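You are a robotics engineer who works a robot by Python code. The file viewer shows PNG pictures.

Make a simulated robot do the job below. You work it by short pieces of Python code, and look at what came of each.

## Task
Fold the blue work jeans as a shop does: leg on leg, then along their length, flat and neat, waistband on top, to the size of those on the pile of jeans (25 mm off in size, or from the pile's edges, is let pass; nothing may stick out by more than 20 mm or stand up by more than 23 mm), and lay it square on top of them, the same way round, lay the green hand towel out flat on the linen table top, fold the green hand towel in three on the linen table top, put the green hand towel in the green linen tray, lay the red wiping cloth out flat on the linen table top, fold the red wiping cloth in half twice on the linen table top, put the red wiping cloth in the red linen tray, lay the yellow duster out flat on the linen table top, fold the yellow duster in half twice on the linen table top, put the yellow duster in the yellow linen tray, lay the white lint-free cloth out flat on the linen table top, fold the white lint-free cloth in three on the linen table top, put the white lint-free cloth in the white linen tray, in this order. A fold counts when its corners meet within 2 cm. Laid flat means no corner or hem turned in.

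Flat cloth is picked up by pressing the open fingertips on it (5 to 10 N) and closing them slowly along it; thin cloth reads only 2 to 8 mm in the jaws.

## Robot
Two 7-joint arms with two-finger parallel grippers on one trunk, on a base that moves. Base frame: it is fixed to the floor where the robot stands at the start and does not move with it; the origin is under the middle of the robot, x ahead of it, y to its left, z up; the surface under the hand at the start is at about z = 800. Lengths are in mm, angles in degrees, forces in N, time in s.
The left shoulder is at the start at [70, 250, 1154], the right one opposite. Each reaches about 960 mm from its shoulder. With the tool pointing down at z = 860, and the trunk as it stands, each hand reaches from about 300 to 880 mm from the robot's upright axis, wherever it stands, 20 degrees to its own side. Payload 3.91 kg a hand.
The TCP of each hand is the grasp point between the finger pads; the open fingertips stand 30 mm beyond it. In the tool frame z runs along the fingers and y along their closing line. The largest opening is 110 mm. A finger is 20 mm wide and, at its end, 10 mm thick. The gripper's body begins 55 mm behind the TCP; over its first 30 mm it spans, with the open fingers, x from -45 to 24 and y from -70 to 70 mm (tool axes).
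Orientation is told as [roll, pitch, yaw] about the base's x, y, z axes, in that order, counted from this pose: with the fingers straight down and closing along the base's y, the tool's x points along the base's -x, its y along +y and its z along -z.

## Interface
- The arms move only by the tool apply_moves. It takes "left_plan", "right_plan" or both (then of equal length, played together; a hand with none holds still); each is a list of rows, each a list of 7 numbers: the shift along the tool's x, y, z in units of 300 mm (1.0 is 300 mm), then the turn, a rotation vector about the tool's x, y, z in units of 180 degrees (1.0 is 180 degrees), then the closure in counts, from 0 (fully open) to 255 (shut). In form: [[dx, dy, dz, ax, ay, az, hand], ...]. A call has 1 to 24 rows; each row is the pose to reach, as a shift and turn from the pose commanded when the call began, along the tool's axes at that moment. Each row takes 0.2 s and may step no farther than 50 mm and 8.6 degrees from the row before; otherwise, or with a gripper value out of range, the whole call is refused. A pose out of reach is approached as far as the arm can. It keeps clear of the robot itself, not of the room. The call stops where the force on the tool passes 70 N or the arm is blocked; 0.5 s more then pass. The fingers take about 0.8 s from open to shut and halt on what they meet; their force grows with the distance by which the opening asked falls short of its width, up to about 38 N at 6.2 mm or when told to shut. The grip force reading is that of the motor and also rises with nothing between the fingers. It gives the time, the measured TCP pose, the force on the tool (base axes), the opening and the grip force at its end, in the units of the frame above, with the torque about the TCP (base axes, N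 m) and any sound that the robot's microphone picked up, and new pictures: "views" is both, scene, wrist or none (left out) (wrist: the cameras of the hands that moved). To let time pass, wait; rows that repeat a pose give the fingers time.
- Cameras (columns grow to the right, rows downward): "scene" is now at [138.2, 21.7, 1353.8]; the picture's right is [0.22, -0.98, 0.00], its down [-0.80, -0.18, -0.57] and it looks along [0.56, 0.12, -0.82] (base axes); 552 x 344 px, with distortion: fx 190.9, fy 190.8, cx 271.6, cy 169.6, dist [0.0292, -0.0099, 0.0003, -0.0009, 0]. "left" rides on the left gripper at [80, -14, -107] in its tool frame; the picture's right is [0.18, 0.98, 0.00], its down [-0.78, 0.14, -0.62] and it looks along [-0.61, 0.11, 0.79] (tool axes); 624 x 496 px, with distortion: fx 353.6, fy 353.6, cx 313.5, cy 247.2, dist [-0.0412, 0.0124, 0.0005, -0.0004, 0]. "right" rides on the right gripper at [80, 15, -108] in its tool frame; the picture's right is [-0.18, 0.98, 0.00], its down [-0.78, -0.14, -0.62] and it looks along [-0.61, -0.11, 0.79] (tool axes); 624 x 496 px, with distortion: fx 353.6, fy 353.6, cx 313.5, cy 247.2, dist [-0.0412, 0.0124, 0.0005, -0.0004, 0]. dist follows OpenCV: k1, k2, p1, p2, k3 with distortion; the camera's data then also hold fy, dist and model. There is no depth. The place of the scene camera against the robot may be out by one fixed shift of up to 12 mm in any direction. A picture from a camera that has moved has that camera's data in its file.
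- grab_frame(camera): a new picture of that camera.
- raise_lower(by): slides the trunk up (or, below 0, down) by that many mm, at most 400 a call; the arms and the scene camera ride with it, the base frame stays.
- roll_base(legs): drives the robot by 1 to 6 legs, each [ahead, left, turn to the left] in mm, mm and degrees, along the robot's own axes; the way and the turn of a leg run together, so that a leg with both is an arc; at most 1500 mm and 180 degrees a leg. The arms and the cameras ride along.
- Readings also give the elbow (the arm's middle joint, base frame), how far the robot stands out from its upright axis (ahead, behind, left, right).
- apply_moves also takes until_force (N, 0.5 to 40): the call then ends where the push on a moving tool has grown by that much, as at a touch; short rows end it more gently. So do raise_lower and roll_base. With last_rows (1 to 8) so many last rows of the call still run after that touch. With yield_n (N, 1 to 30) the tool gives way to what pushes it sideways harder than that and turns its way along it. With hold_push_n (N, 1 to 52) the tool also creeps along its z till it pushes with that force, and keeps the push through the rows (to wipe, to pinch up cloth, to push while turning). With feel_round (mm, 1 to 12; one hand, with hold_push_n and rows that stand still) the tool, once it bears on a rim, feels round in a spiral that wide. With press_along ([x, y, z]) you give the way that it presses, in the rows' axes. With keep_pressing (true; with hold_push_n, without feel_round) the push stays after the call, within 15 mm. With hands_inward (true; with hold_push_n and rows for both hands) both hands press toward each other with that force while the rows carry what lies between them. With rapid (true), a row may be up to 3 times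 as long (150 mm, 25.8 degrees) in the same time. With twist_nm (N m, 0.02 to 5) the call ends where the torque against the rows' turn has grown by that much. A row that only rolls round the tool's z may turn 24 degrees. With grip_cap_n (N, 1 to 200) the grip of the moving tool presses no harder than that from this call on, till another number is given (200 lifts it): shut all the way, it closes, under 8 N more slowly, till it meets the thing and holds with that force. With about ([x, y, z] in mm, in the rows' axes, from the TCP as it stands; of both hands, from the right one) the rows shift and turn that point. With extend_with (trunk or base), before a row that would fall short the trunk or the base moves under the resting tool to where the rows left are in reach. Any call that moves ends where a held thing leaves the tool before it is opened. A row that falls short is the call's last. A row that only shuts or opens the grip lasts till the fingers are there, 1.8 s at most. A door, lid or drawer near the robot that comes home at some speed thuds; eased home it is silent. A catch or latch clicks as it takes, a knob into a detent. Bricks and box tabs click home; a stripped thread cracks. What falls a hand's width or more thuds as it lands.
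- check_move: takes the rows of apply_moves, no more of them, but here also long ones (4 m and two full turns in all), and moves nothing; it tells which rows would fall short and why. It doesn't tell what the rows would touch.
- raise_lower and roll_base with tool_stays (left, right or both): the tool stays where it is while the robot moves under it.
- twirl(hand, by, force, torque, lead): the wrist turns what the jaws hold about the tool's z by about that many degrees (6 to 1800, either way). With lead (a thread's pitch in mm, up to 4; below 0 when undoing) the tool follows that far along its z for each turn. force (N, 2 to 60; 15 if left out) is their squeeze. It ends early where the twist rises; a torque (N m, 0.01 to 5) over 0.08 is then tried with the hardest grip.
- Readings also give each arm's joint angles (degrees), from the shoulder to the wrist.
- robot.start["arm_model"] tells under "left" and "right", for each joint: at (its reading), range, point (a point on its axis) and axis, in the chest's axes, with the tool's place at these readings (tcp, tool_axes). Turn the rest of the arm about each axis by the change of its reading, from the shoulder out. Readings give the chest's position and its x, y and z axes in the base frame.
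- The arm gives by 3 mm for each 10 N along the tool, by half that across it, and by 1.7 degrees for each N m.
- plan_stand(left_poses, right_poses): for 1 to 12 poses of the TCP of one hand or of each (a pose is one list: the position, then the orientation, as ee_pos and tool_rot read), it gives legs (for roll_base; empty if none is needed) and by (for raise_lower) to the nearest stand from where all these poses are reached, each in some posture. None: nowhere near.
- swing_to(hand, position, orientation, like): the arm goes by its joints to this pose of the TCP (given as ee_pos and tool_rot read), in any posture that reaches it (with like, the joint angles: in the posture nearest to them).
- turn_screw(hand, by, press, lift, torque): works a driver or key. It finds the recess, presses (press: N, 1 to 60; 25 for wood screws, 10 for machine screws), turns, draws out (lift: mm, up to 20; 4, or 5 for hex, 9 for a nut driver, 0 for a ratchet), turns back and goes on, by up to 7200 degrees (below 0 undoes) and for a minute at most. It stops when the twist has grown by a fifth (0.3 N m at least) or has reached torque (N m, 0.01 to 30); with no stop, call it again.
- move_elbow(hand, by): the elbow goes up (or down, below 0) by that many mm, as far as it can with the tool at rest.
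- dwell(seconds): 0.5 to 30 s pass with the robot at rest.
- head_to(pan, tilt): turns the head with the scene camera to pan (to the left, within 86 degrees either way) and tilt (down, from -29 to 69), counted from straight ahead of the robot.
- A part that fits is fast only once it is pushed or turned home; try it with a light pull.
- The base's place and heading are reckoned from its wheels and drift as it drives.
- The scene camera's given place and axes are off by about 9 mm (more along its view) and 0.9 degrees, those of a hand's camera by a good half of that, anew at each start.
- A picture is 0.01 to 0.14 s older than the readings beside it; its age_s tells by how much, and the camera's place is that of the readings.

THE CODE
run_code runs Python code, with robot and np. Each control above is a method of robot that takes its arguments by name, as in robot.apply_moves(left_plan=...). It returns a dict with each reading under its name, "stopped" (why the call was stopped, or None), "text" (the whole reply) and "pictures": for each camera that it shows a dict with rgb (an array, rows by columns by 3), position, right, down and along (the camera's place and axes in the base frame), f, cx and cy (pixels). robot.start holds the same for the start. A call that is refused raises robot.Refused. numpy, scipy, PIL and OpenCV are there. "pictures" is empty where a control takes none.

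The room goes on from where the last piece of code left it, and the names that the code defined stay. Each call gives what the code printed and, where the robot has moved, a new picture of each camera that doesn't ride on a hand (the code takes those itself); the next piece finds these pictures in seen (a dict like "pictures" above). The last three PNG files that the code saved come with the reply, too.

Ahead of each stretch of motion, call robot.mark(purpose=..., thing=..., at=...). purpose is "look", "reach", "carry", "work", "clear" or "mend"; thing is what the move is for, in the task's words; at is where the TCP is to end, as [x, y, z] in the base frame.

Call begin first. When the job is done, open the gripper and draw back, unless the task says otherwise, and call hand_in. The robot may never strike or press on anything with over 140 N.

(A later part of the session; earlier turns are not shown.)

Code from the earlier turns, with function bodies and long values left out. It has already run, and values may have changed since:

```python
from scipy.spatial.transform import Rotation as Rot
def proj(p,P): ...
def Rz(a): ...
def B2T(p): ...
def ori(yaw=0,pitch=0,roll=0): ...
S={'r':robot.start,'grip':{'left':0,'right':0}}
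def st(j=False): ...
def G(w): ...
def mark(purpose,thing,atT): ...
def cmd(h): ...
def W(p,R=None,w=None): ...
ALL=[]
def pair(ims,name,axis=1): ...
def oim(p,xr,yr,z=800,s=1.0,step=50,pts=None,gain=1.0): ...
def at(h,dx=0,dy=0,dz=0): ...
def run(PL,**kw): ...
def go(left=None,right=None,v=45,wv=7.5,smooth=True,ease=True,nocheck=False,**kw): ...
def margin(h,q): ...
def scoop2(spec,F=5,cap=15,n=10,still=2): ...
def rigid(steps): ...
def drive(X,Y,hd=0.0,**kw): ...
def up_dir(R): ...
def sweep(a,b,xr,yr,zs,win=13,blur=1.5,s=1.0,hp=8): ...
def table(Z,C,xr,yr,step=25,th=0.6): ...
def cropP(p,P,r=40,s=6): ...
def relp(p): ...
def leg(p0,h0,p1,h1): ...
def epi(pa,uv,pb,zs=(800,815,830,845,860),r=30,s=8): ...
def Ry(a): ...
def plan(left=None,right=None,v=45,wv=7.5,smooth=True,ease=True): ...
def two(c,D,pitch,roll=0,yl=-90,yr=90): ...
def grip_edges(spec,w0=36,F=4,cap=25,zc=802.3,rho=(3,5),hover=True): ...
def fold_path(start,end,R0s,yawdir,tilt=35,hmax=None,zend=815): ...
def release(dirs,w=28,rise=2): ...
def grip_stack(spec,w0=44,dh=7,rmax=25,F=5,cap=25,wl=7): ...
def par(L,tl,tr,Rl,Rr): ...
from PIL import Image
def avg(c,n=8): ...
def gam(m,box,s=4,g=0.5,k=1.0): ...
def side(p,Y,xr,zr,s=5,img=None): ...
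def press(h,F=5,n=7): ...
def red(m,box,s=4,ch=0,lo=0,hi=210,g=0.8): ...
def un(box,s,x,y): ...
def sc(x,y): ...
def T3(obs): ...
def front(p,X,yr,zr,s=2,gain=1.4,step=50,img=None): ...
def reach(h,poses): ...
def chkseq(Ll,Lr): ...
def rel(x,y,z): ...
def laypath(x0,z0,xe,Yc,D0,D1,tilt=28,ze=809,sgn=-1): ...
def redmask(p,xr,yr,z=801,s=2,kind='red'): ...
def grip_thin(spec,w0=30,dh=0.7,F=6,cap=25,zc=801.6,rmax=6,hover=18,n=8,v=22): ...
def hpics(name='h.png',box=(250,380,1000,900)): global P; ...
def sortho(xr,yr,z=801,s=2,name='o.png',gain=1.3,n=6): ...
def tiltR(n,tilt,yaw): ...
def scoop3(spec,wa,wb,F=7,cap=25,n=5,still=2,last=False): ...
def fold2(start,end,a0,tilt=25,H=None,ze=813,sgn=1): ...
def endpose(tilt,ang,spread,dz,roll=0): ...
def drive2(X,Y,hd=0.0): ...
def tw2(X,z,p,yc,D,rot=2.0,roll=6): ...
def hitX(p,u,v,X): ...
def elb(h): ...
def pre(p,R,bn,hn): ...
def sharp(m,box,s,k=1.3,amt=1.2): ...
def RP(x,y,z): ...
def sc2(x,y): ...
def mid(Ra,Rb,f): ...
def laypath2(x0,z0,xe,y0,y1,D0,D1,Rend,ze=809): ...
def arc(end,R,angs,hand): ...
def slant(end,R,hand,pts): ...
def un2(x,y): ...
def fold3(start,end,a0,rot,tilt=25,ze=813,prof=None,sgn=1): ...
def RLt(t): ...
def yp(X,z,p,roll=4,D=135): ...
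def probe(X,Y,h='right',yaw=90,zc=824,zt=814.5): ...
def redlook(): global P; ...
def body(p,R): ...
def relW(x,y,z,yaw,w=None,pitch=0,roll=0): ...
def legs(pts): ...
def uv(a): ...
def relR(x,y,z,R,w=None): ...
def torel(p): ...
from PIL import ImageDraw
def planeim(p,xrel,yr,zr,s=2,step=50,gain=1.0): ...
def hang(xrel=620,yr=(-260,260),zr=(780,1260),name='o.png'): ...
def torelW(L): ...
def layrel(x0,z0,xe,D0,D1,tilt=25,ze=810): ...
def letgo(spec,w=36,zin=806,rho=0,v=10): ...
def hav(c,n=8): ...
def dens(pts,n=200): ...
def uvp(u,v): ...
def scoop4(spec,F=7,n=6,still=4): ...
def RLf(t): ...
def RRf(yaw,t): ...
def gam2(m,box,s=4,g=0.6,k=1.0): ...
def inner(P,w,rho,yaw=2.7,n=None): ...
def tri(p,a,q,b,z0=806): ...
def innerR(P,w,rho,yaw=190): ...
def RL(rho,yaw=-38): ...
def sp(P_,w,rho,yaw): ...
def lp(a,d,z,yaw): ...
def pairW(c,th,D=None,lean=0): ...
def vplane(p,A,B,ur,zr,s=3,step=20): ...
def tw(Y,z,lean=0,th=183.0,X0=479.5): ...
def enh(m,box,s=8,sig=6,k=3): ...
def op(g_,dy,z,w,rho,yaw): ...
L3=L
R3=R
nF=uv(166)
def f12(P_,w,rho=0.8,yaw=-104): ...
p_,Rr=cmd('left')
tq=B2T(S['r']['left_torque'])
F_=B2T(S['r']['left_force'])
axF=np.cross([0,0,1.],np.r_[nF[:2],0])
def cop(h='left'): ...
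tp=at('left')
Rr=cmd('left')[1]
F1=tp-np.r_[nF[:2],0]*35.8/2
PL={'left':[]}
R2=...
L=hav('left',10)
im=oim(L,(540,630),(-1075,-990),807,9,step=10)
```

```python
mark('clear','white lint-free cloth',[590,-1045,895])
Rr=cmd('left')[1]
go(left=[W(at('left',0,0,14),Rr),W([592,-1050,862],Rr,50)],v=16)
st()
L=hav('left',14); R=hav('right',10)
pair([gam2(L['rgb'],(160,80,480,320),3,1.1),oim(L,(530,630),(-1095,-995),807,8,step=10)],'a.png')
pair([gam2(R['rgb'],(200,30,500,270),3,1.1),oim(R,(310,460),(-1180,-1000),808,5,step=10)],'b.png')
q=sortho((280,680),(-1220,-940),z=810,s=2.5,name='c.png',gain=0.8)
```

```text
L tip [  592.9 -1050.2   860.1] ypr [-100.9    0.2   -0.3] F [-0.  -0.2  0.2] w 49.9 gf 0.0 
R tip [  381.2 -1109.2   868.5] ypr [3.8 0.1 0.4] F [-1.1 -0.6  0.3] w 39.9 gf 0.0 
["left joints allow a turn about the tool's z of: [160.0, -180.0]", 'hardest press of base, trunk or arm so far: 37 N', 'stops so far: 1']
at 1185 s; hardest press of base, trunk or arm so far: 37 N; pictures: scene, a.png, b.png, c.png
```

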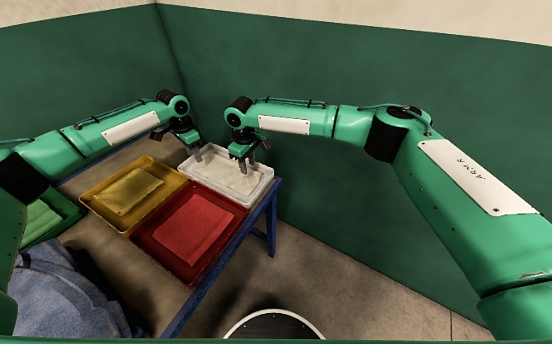

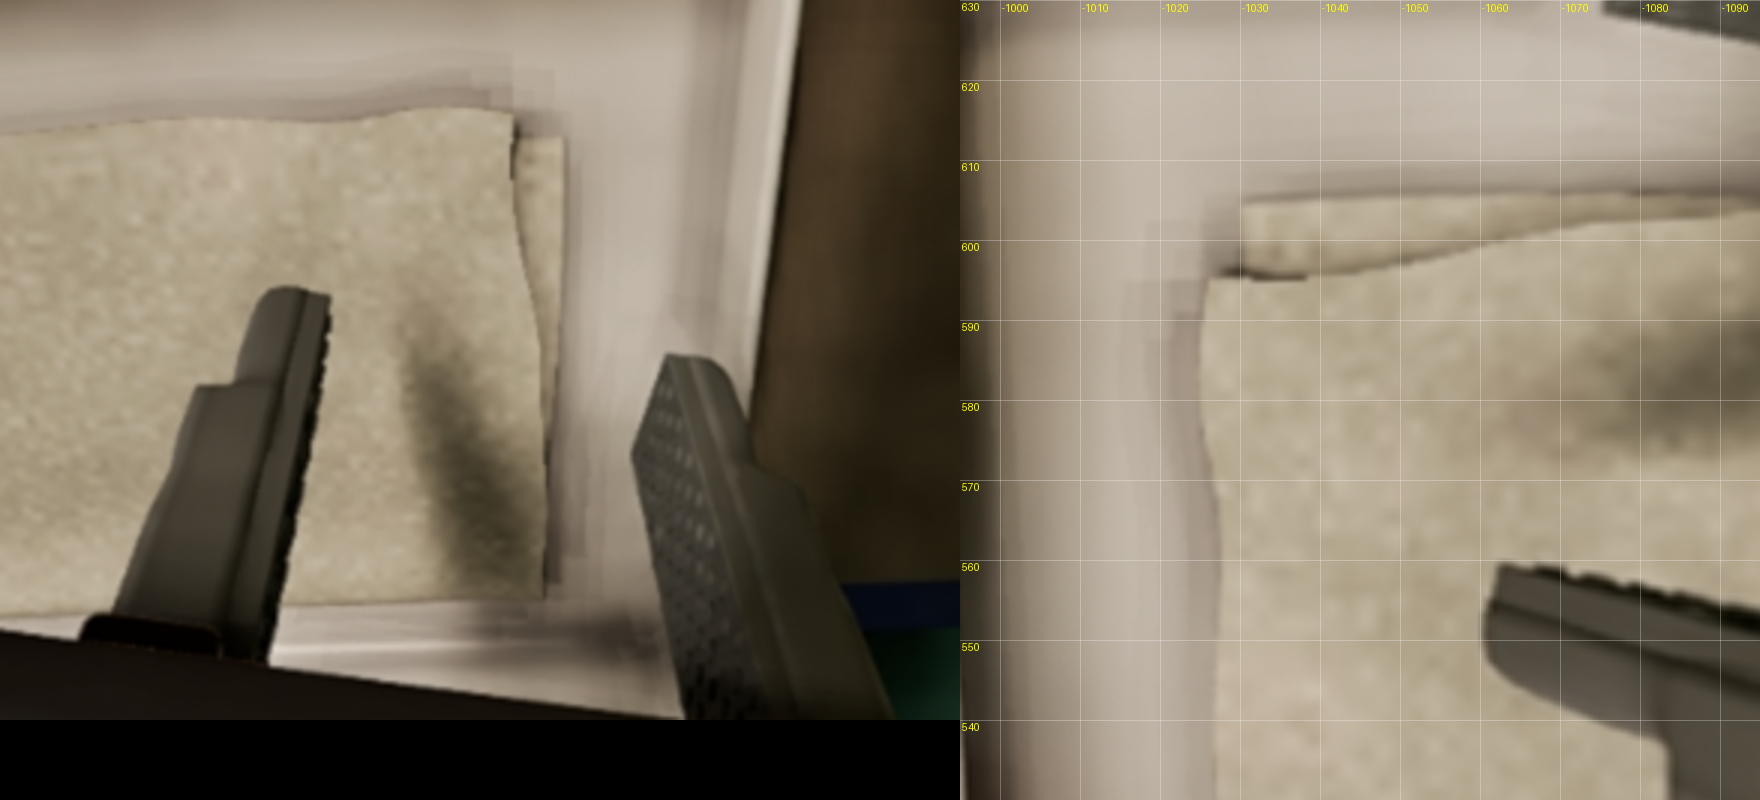

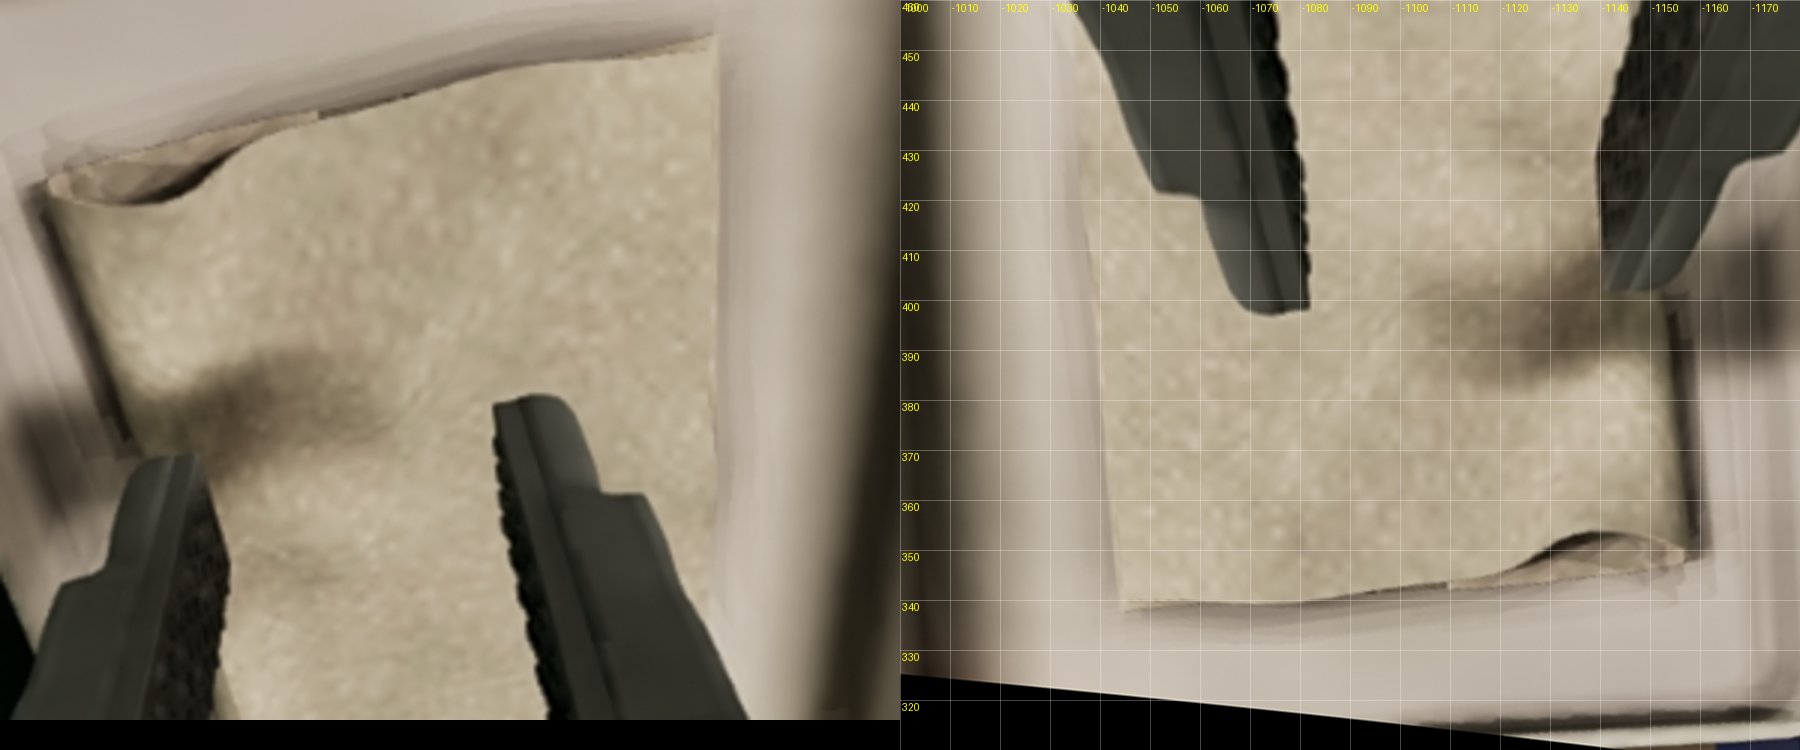

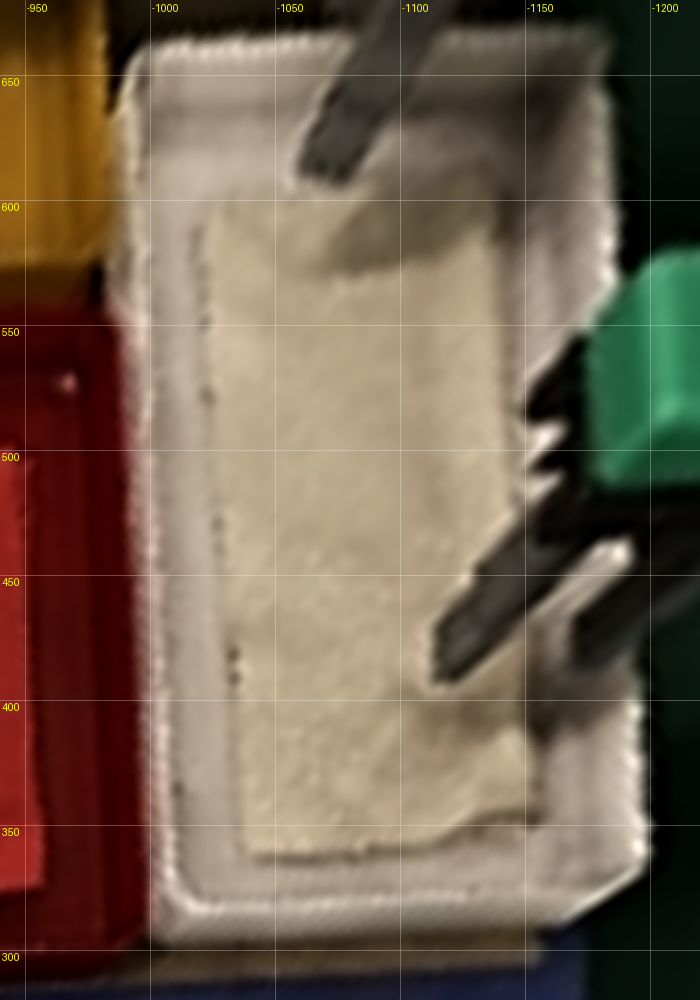

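```python
mR=avg('right',24)
pair([gam2(mR,(208,62,308,112),9,1.2),enh(mR,(208,62,308,112),9,4,3)],'a.png')
pair([gam2(R3['rgb'],(265,50,365,120),9,1.0),gam2(L3['rgb'],(300,95,390,150),9,0.7)],'b.png')
```

```text
at 1185 s; hardest press of base, trunk or arm so far: 37 N; pictures: a.png, b.png
```

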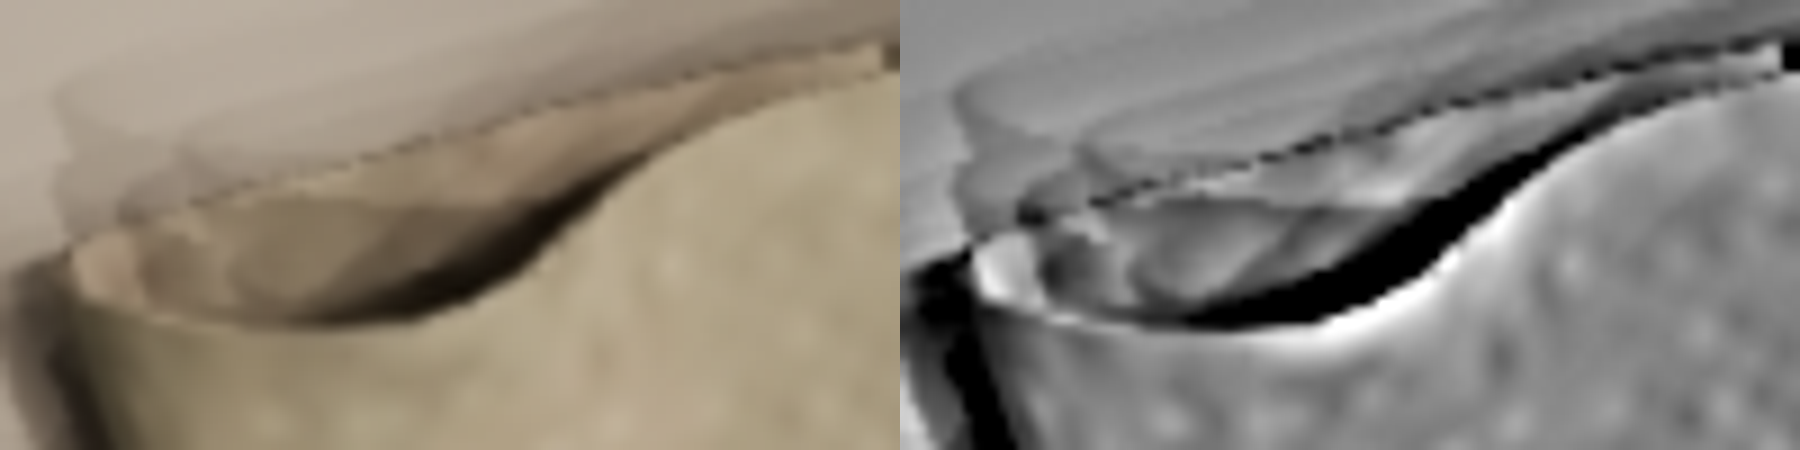

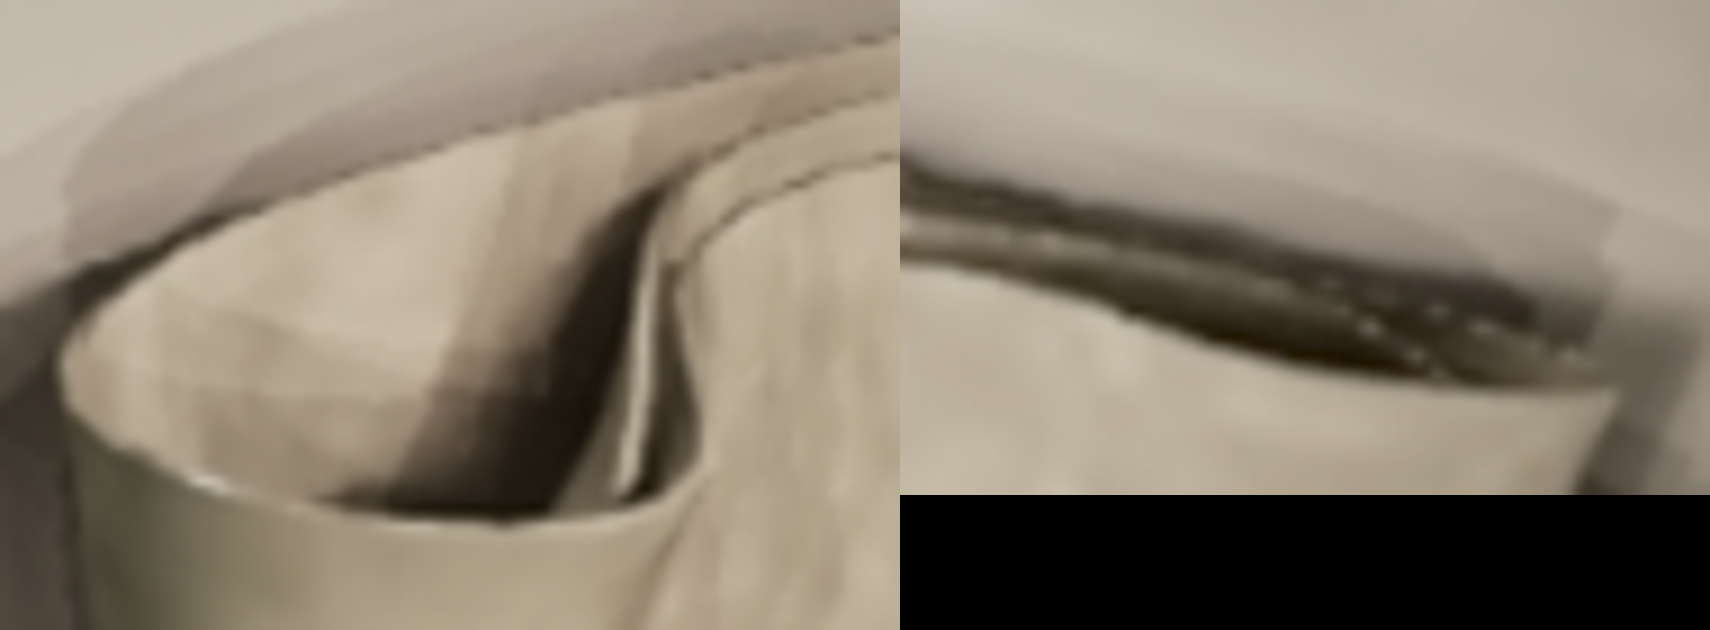

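```python
mark('clear','white lint-free cloth',[262,-1112,915])
go(left=[W([585,-1020,905],ori(-110),90),W([545,-930,985],ori(-125),110)],right=[W([330,-1111,882],ori(3.6),90),W([262,-1112,885],ori(3.6),110)],v=30)
st(); print(np.round(elb('right')))
R=hav('right',20)
u_c,v_c=proj(R,np.array([350,-1135,812.])); u_c=int(u_c); v_c=int(v_c); print(u_c,v_c,R['position'])
pair([gam2(R['rgb'],(u_c-55,v_c-30,u_c+55,v_c+30),9,1.1),enh(R['rgb'].astype(float),(u_c-55,v_c-30,u_c+55,v_c+30),9,4,3)],'a.png')
Image.fromarray(R['rgb']).resize((1248,992),Image.BICUBIC).save('b.png')
```

```text
L tip [ 545.4 -929.8  985.5] ypr [-1.25e+02 -2.00e-01 -1.00e-01] F [ 1.1 -0.4  0.9] w 107.7 gf 0.1 
R tip [  261.5 -1113.1   883.1] ypr [ 3.5 -0.1 -0.3] F [-0.2  0.2  0. ] w 109.9 gf 0.1 
["left joints allow a turn about the tool's z of: [150.0, -190.0]", "right joints allow a turn about the tool's z of: [150.0, -180.0]", 'hardest press of base, trunk or arm so far: 37 N', 'stops so far: 1']
[  -94. -1224.  1131.]
298 251 [  187.40034566 -1105.25858779  1015.07059942]
at 1187 s; hardest press of base, trunk or arm so far: 37 N; pictures: scene, a.png, b.png
```

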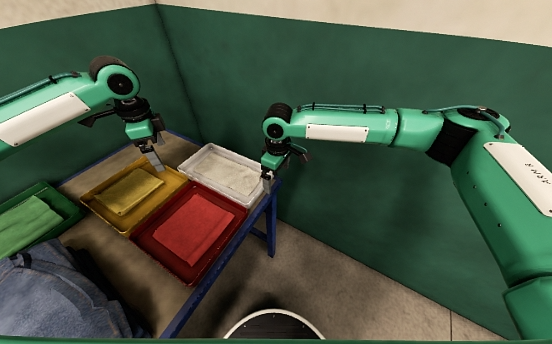

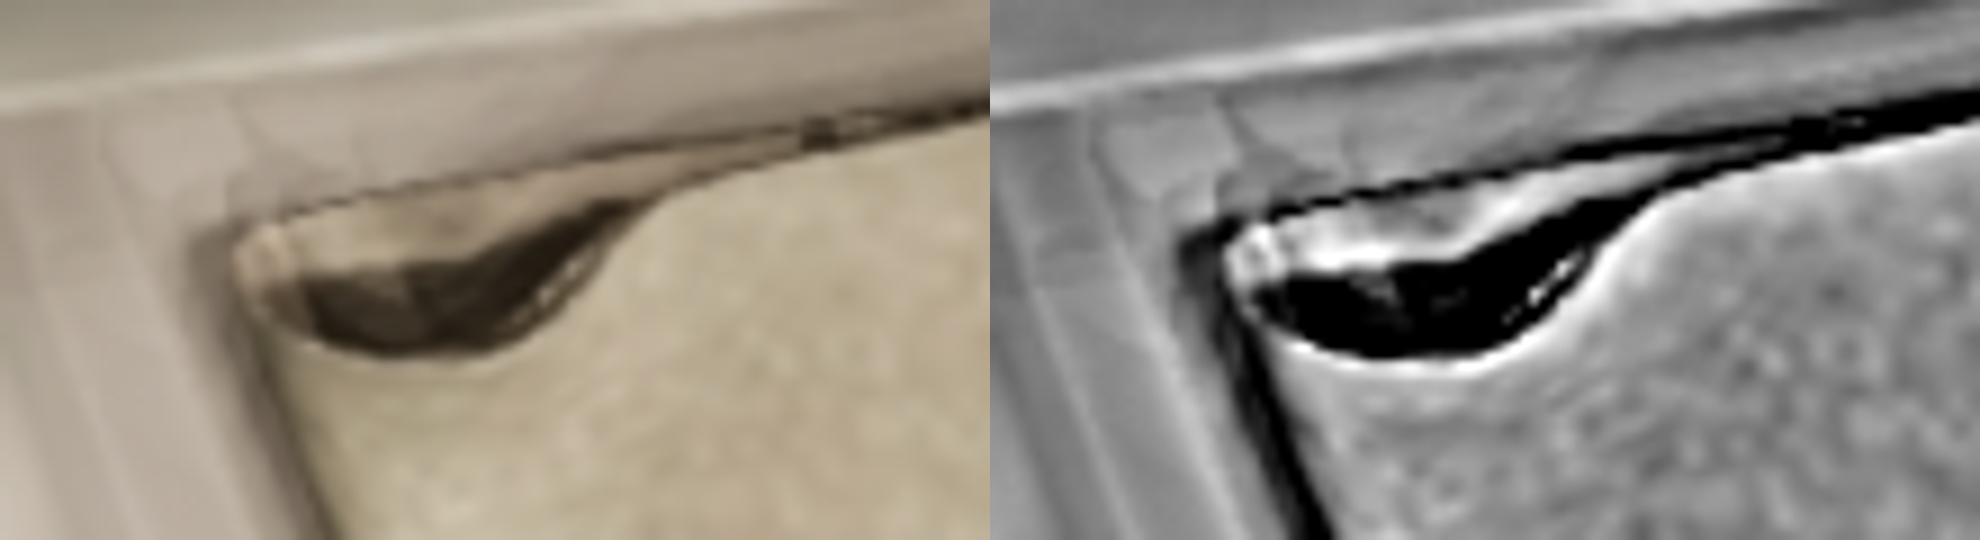

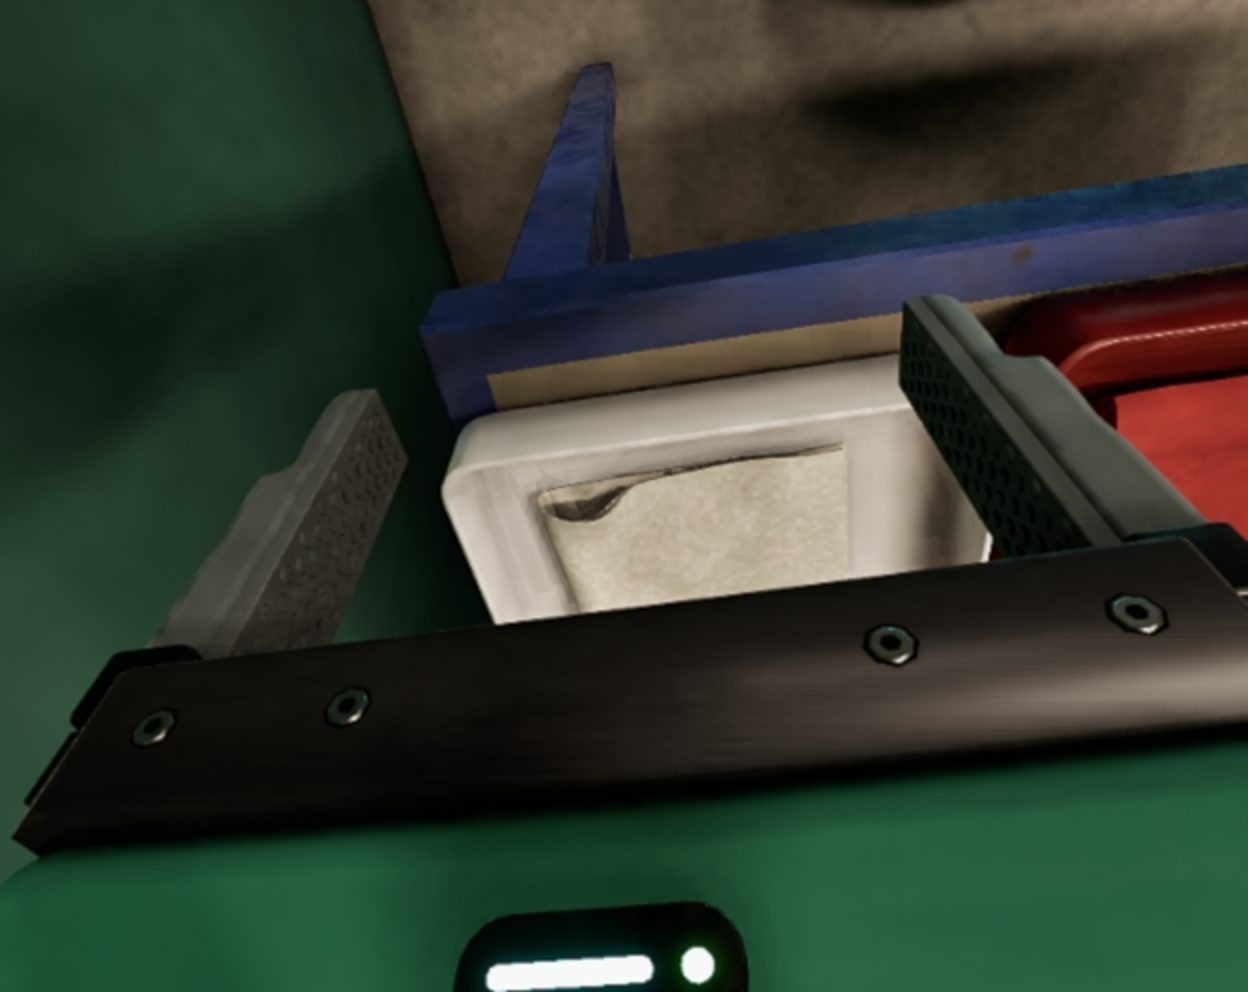

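```python
mR=avg('right',40)
g_=mR.mean(2)[v_c-22:v_c+18,u_c-36:u_c+30]
lo=np.percentile(g_,1); a_=np.clip((g_-lo)/(75-lo),0,1)**0.8*255
im=Image.fromarray(a_.astype(np.uint8)).resize((66*22,40*22),Image.BICUBIC); im.save('a.png'); print(lo)
```

```text
36.308083333333336
at 1187 s; hardest press of base, trunk or arm so far: 37 N; pictures: a.png
```

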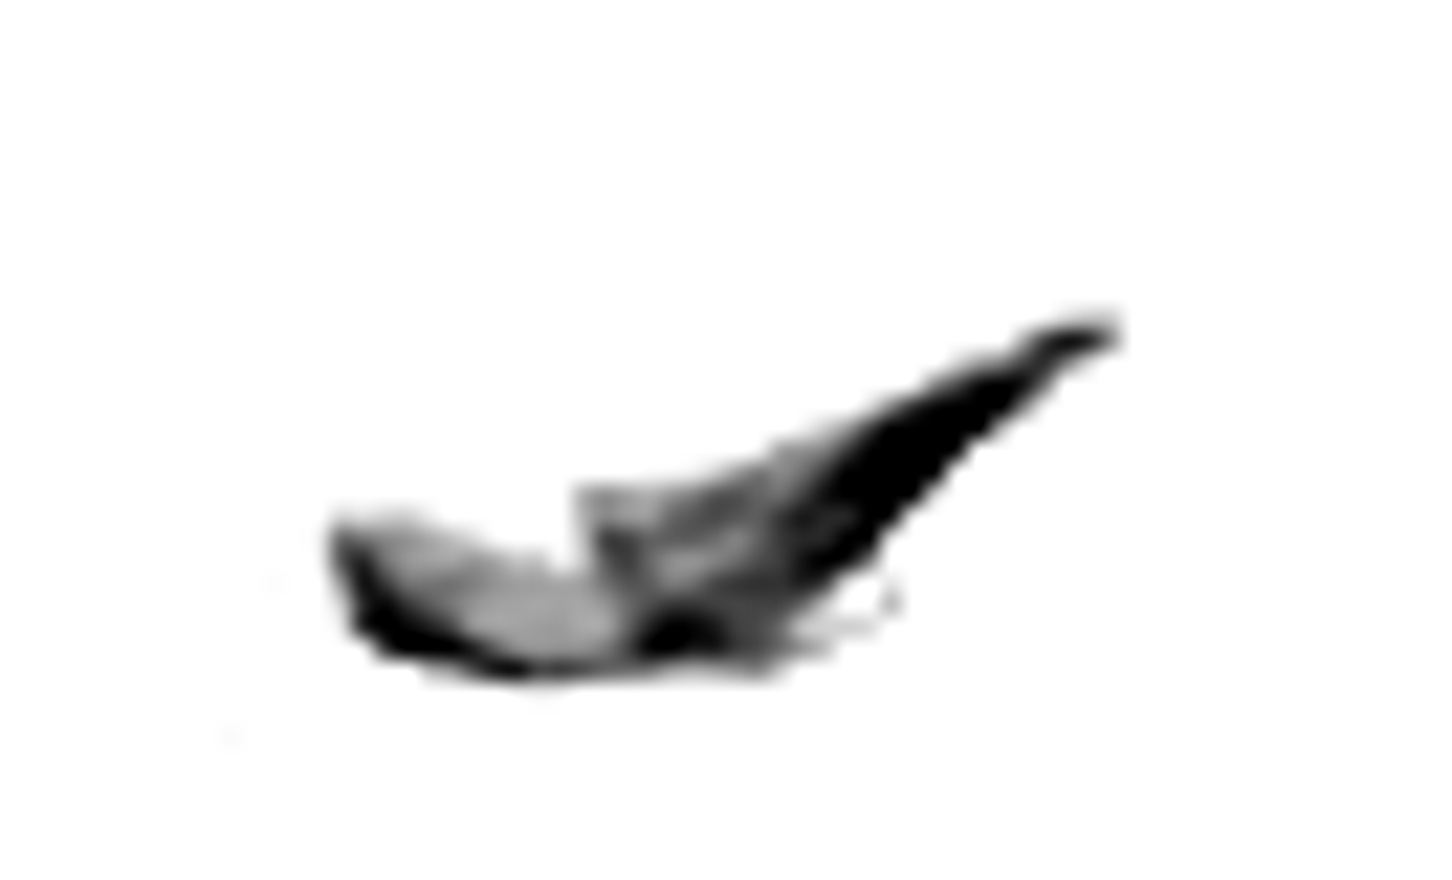

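```python
g_=mR.mean(2)
a_=(np.clip((g_-30)/(150-30),0,1)**0.7*255).astype(np.uint8)
q=dict(R); q['rgb']=np.dstack([a_]*3)
A_=np.array([347.,-1085,0]); B_=np.array([351.,-1165,0])
im=vplane(q,A_.copy(),B_.copy(),(-45,45),(795,840),16,step=10)
im2=Image.fromarray(a_[v_c-22:v_c+18,u_c-36:u_c+30]).resize((66*16,40*16),Image.BICUBIC).convert('RGB')
pair([im,im2],'a.png',axis=0)
```

```text
at 1187 s; hardest press of base, trunk or arm so far: 37 N; pictures: a.png
```

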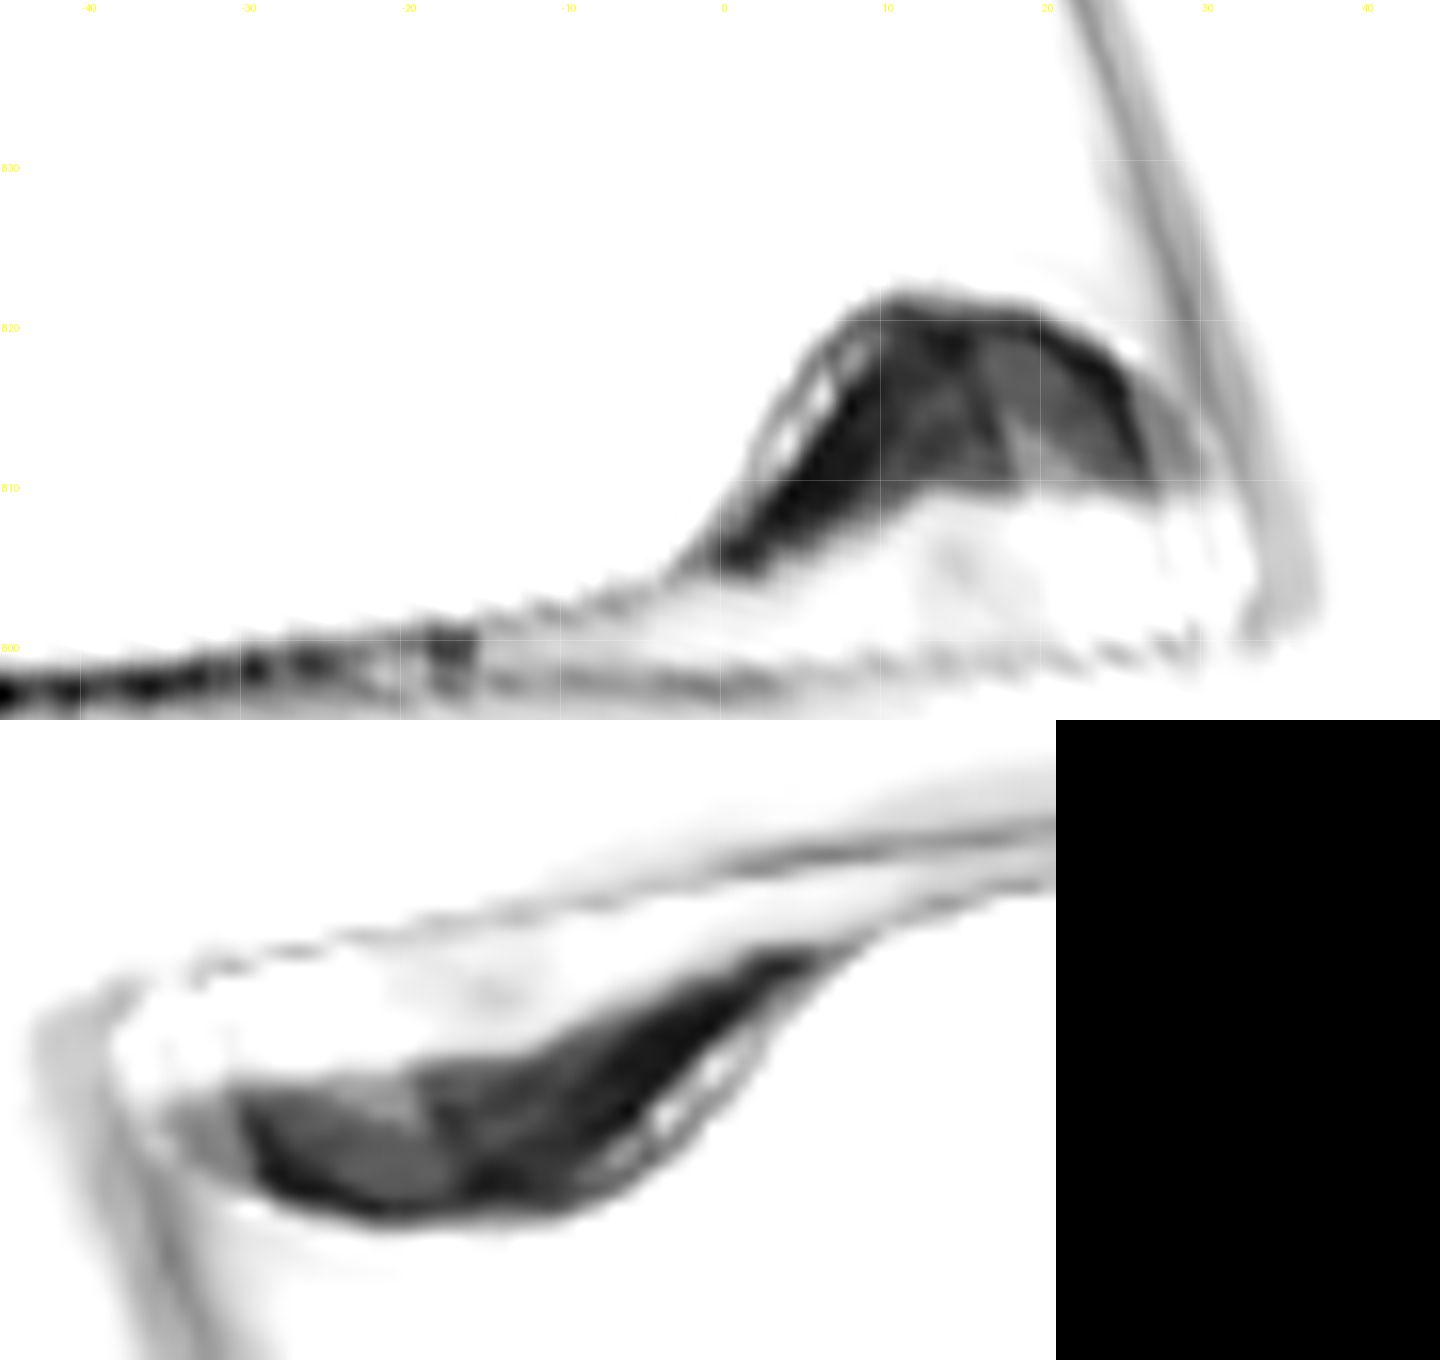

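```python
mark('clear','white lint-free cloth',[235,-1060,1050])
go(left=[W([470,-860,1040],ori(-130),110)],right=[W([235,-1060,1020],ori(10),110)],v=36)
st(); print(np.round(elb('right')))
q=sortho((200,950),(-1250,-280),z=815,s=1.6,name='a.png',gain=1.2,n=12)
Image.fromarray(q['rgb']).resize((1656,1032),Image.BICUBIC).save('b.png')
```

```text
L tip [ 468.8 -859.9 1039.3] ypr [-1.302e+02  1.000e-01  0.000e+00] F [0.5 0.3 0. ] w 107.7 gf 0.1 
R tip [  235.6 -1059.2  1021.6] ypr [10.2  0.  -0.1] F [ 0.  -0.3  0. ] w 109.9 gf 0.1 
["left joints allow a turn about the tool's z of: [160.0, -180.0]", "right joints allow a turn about the tool's z of: [190.0, -190.0]", 'hardest press of base, trunk or arm so far: 37 N', 'stops so far: 1']
[  -98. -1223.  1208.]
at 1189 s; hardest press of base, trunk or arm so far: 37 N; pictures: scene, a.png, b.png
```

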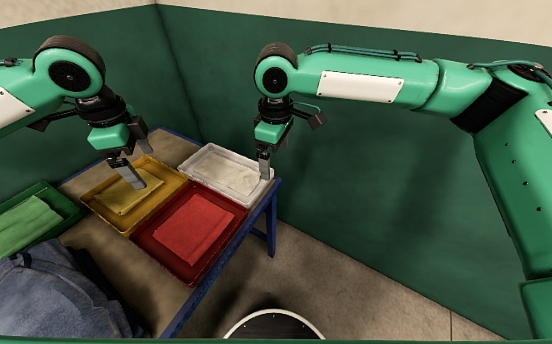

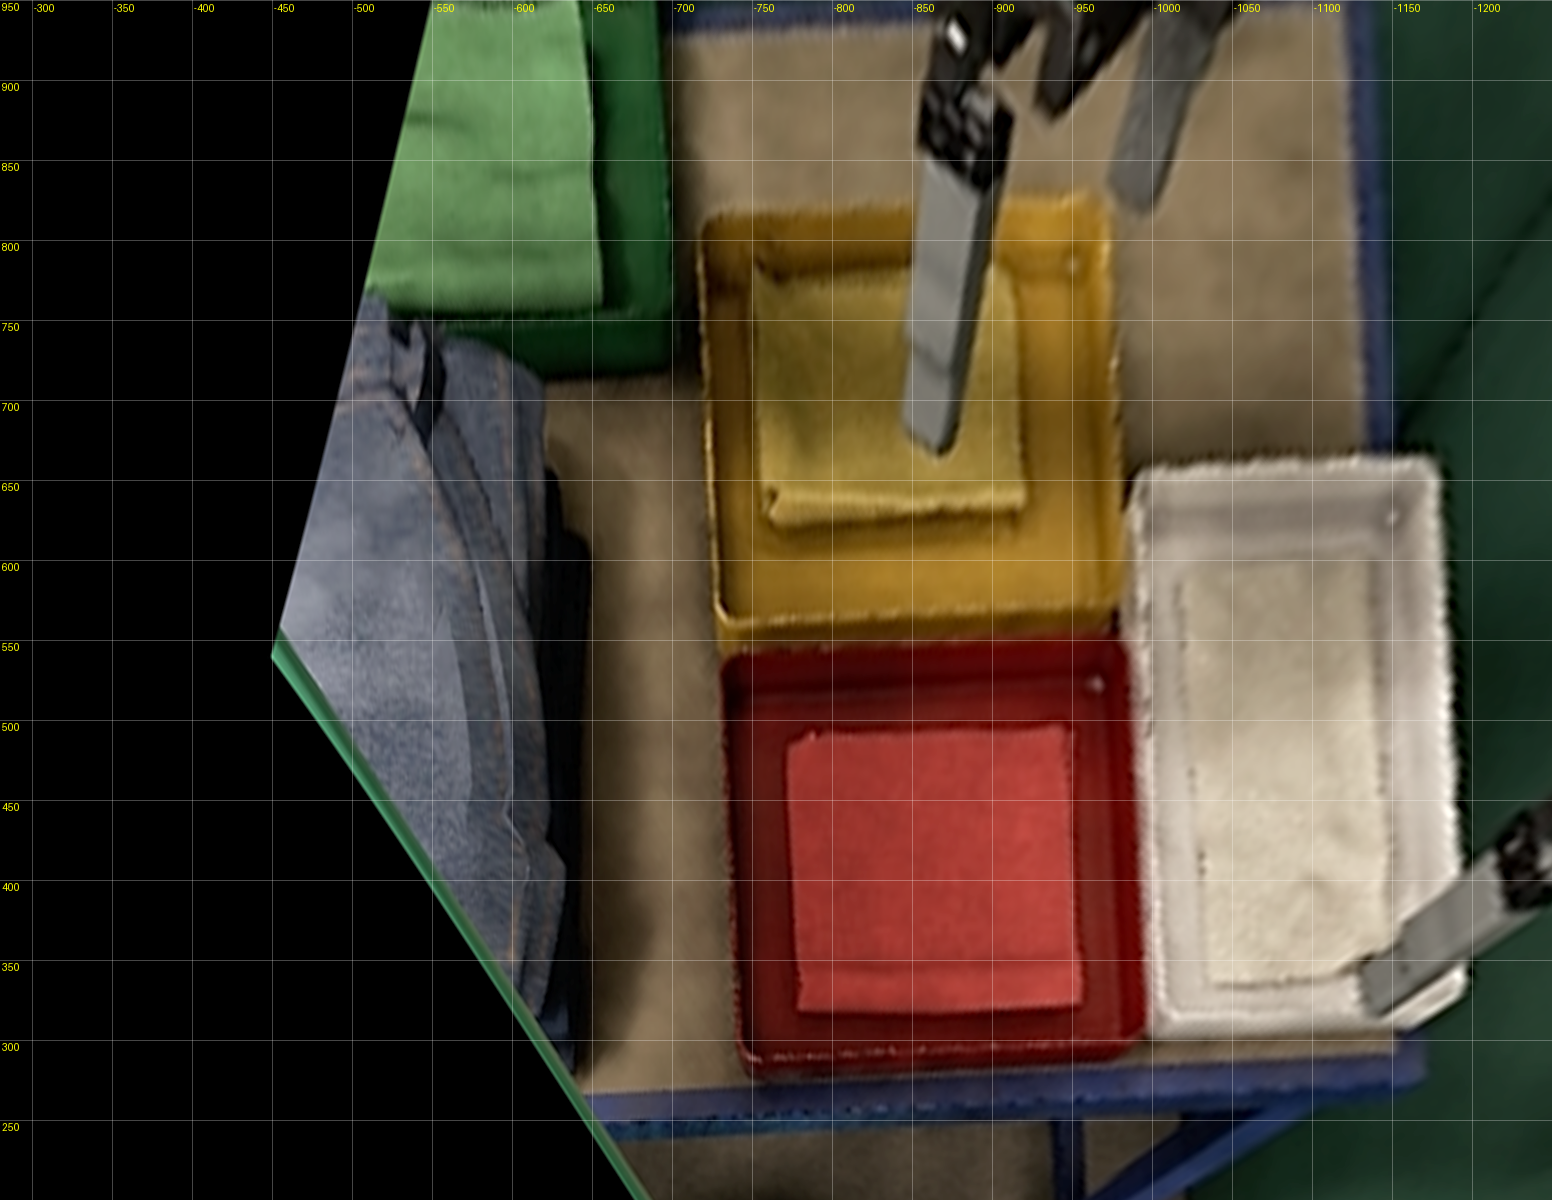

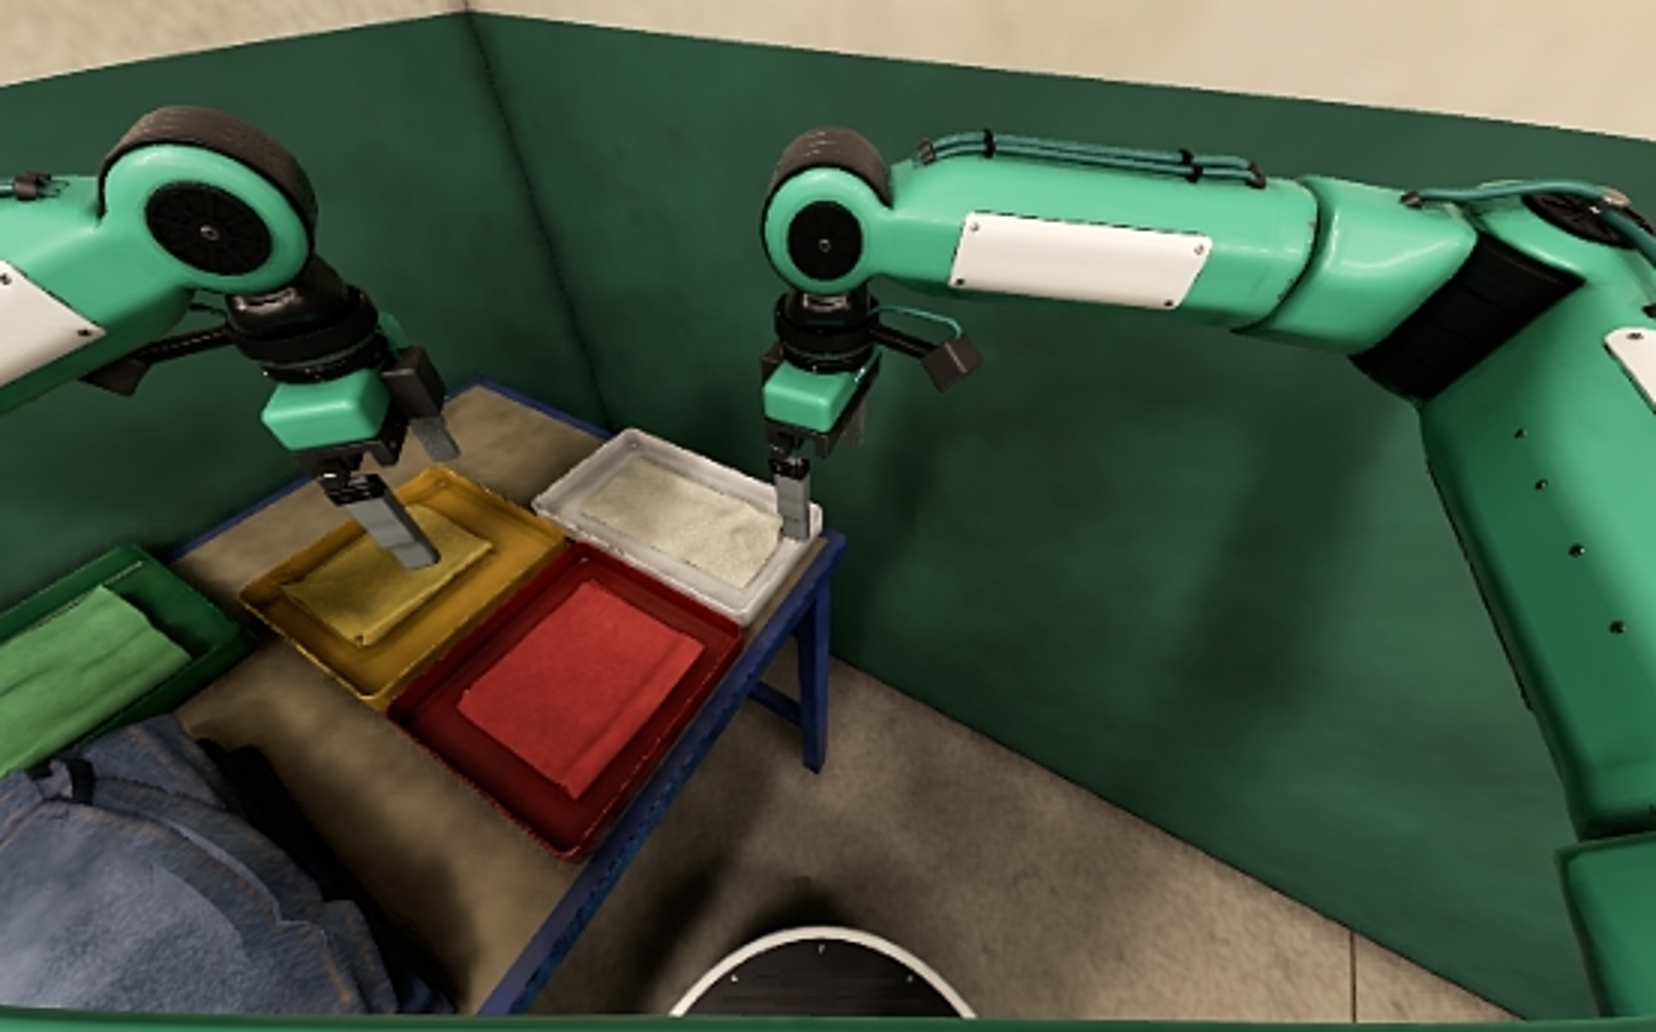

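```python
sc=[(i,p_) for i,p_ in enumerate(ALL) if p_['cam']=='scene']; print(len(ALL),len(sc))
idx=np.linspace(0,len(sc)-1,42).round().astype(int)
o=Image.new('RGB',(6*322,7*200))
for k,j in enumerate(idx):
    im=Image.fromarray(np.asarray(sc[j][1]['rgb']).astype(np.uint8)).resize((322,200)); ImageDraw.Draw(im).text((3,3),str(j),fill=(255,0,255)); o.paste(im,((k%6)*322,(k//6)*200))
o.save('a.png')
```

```text
759 252
at 1189 s; hardest press of base, trunk or arm so far: 37 N; pictures: a.png
```

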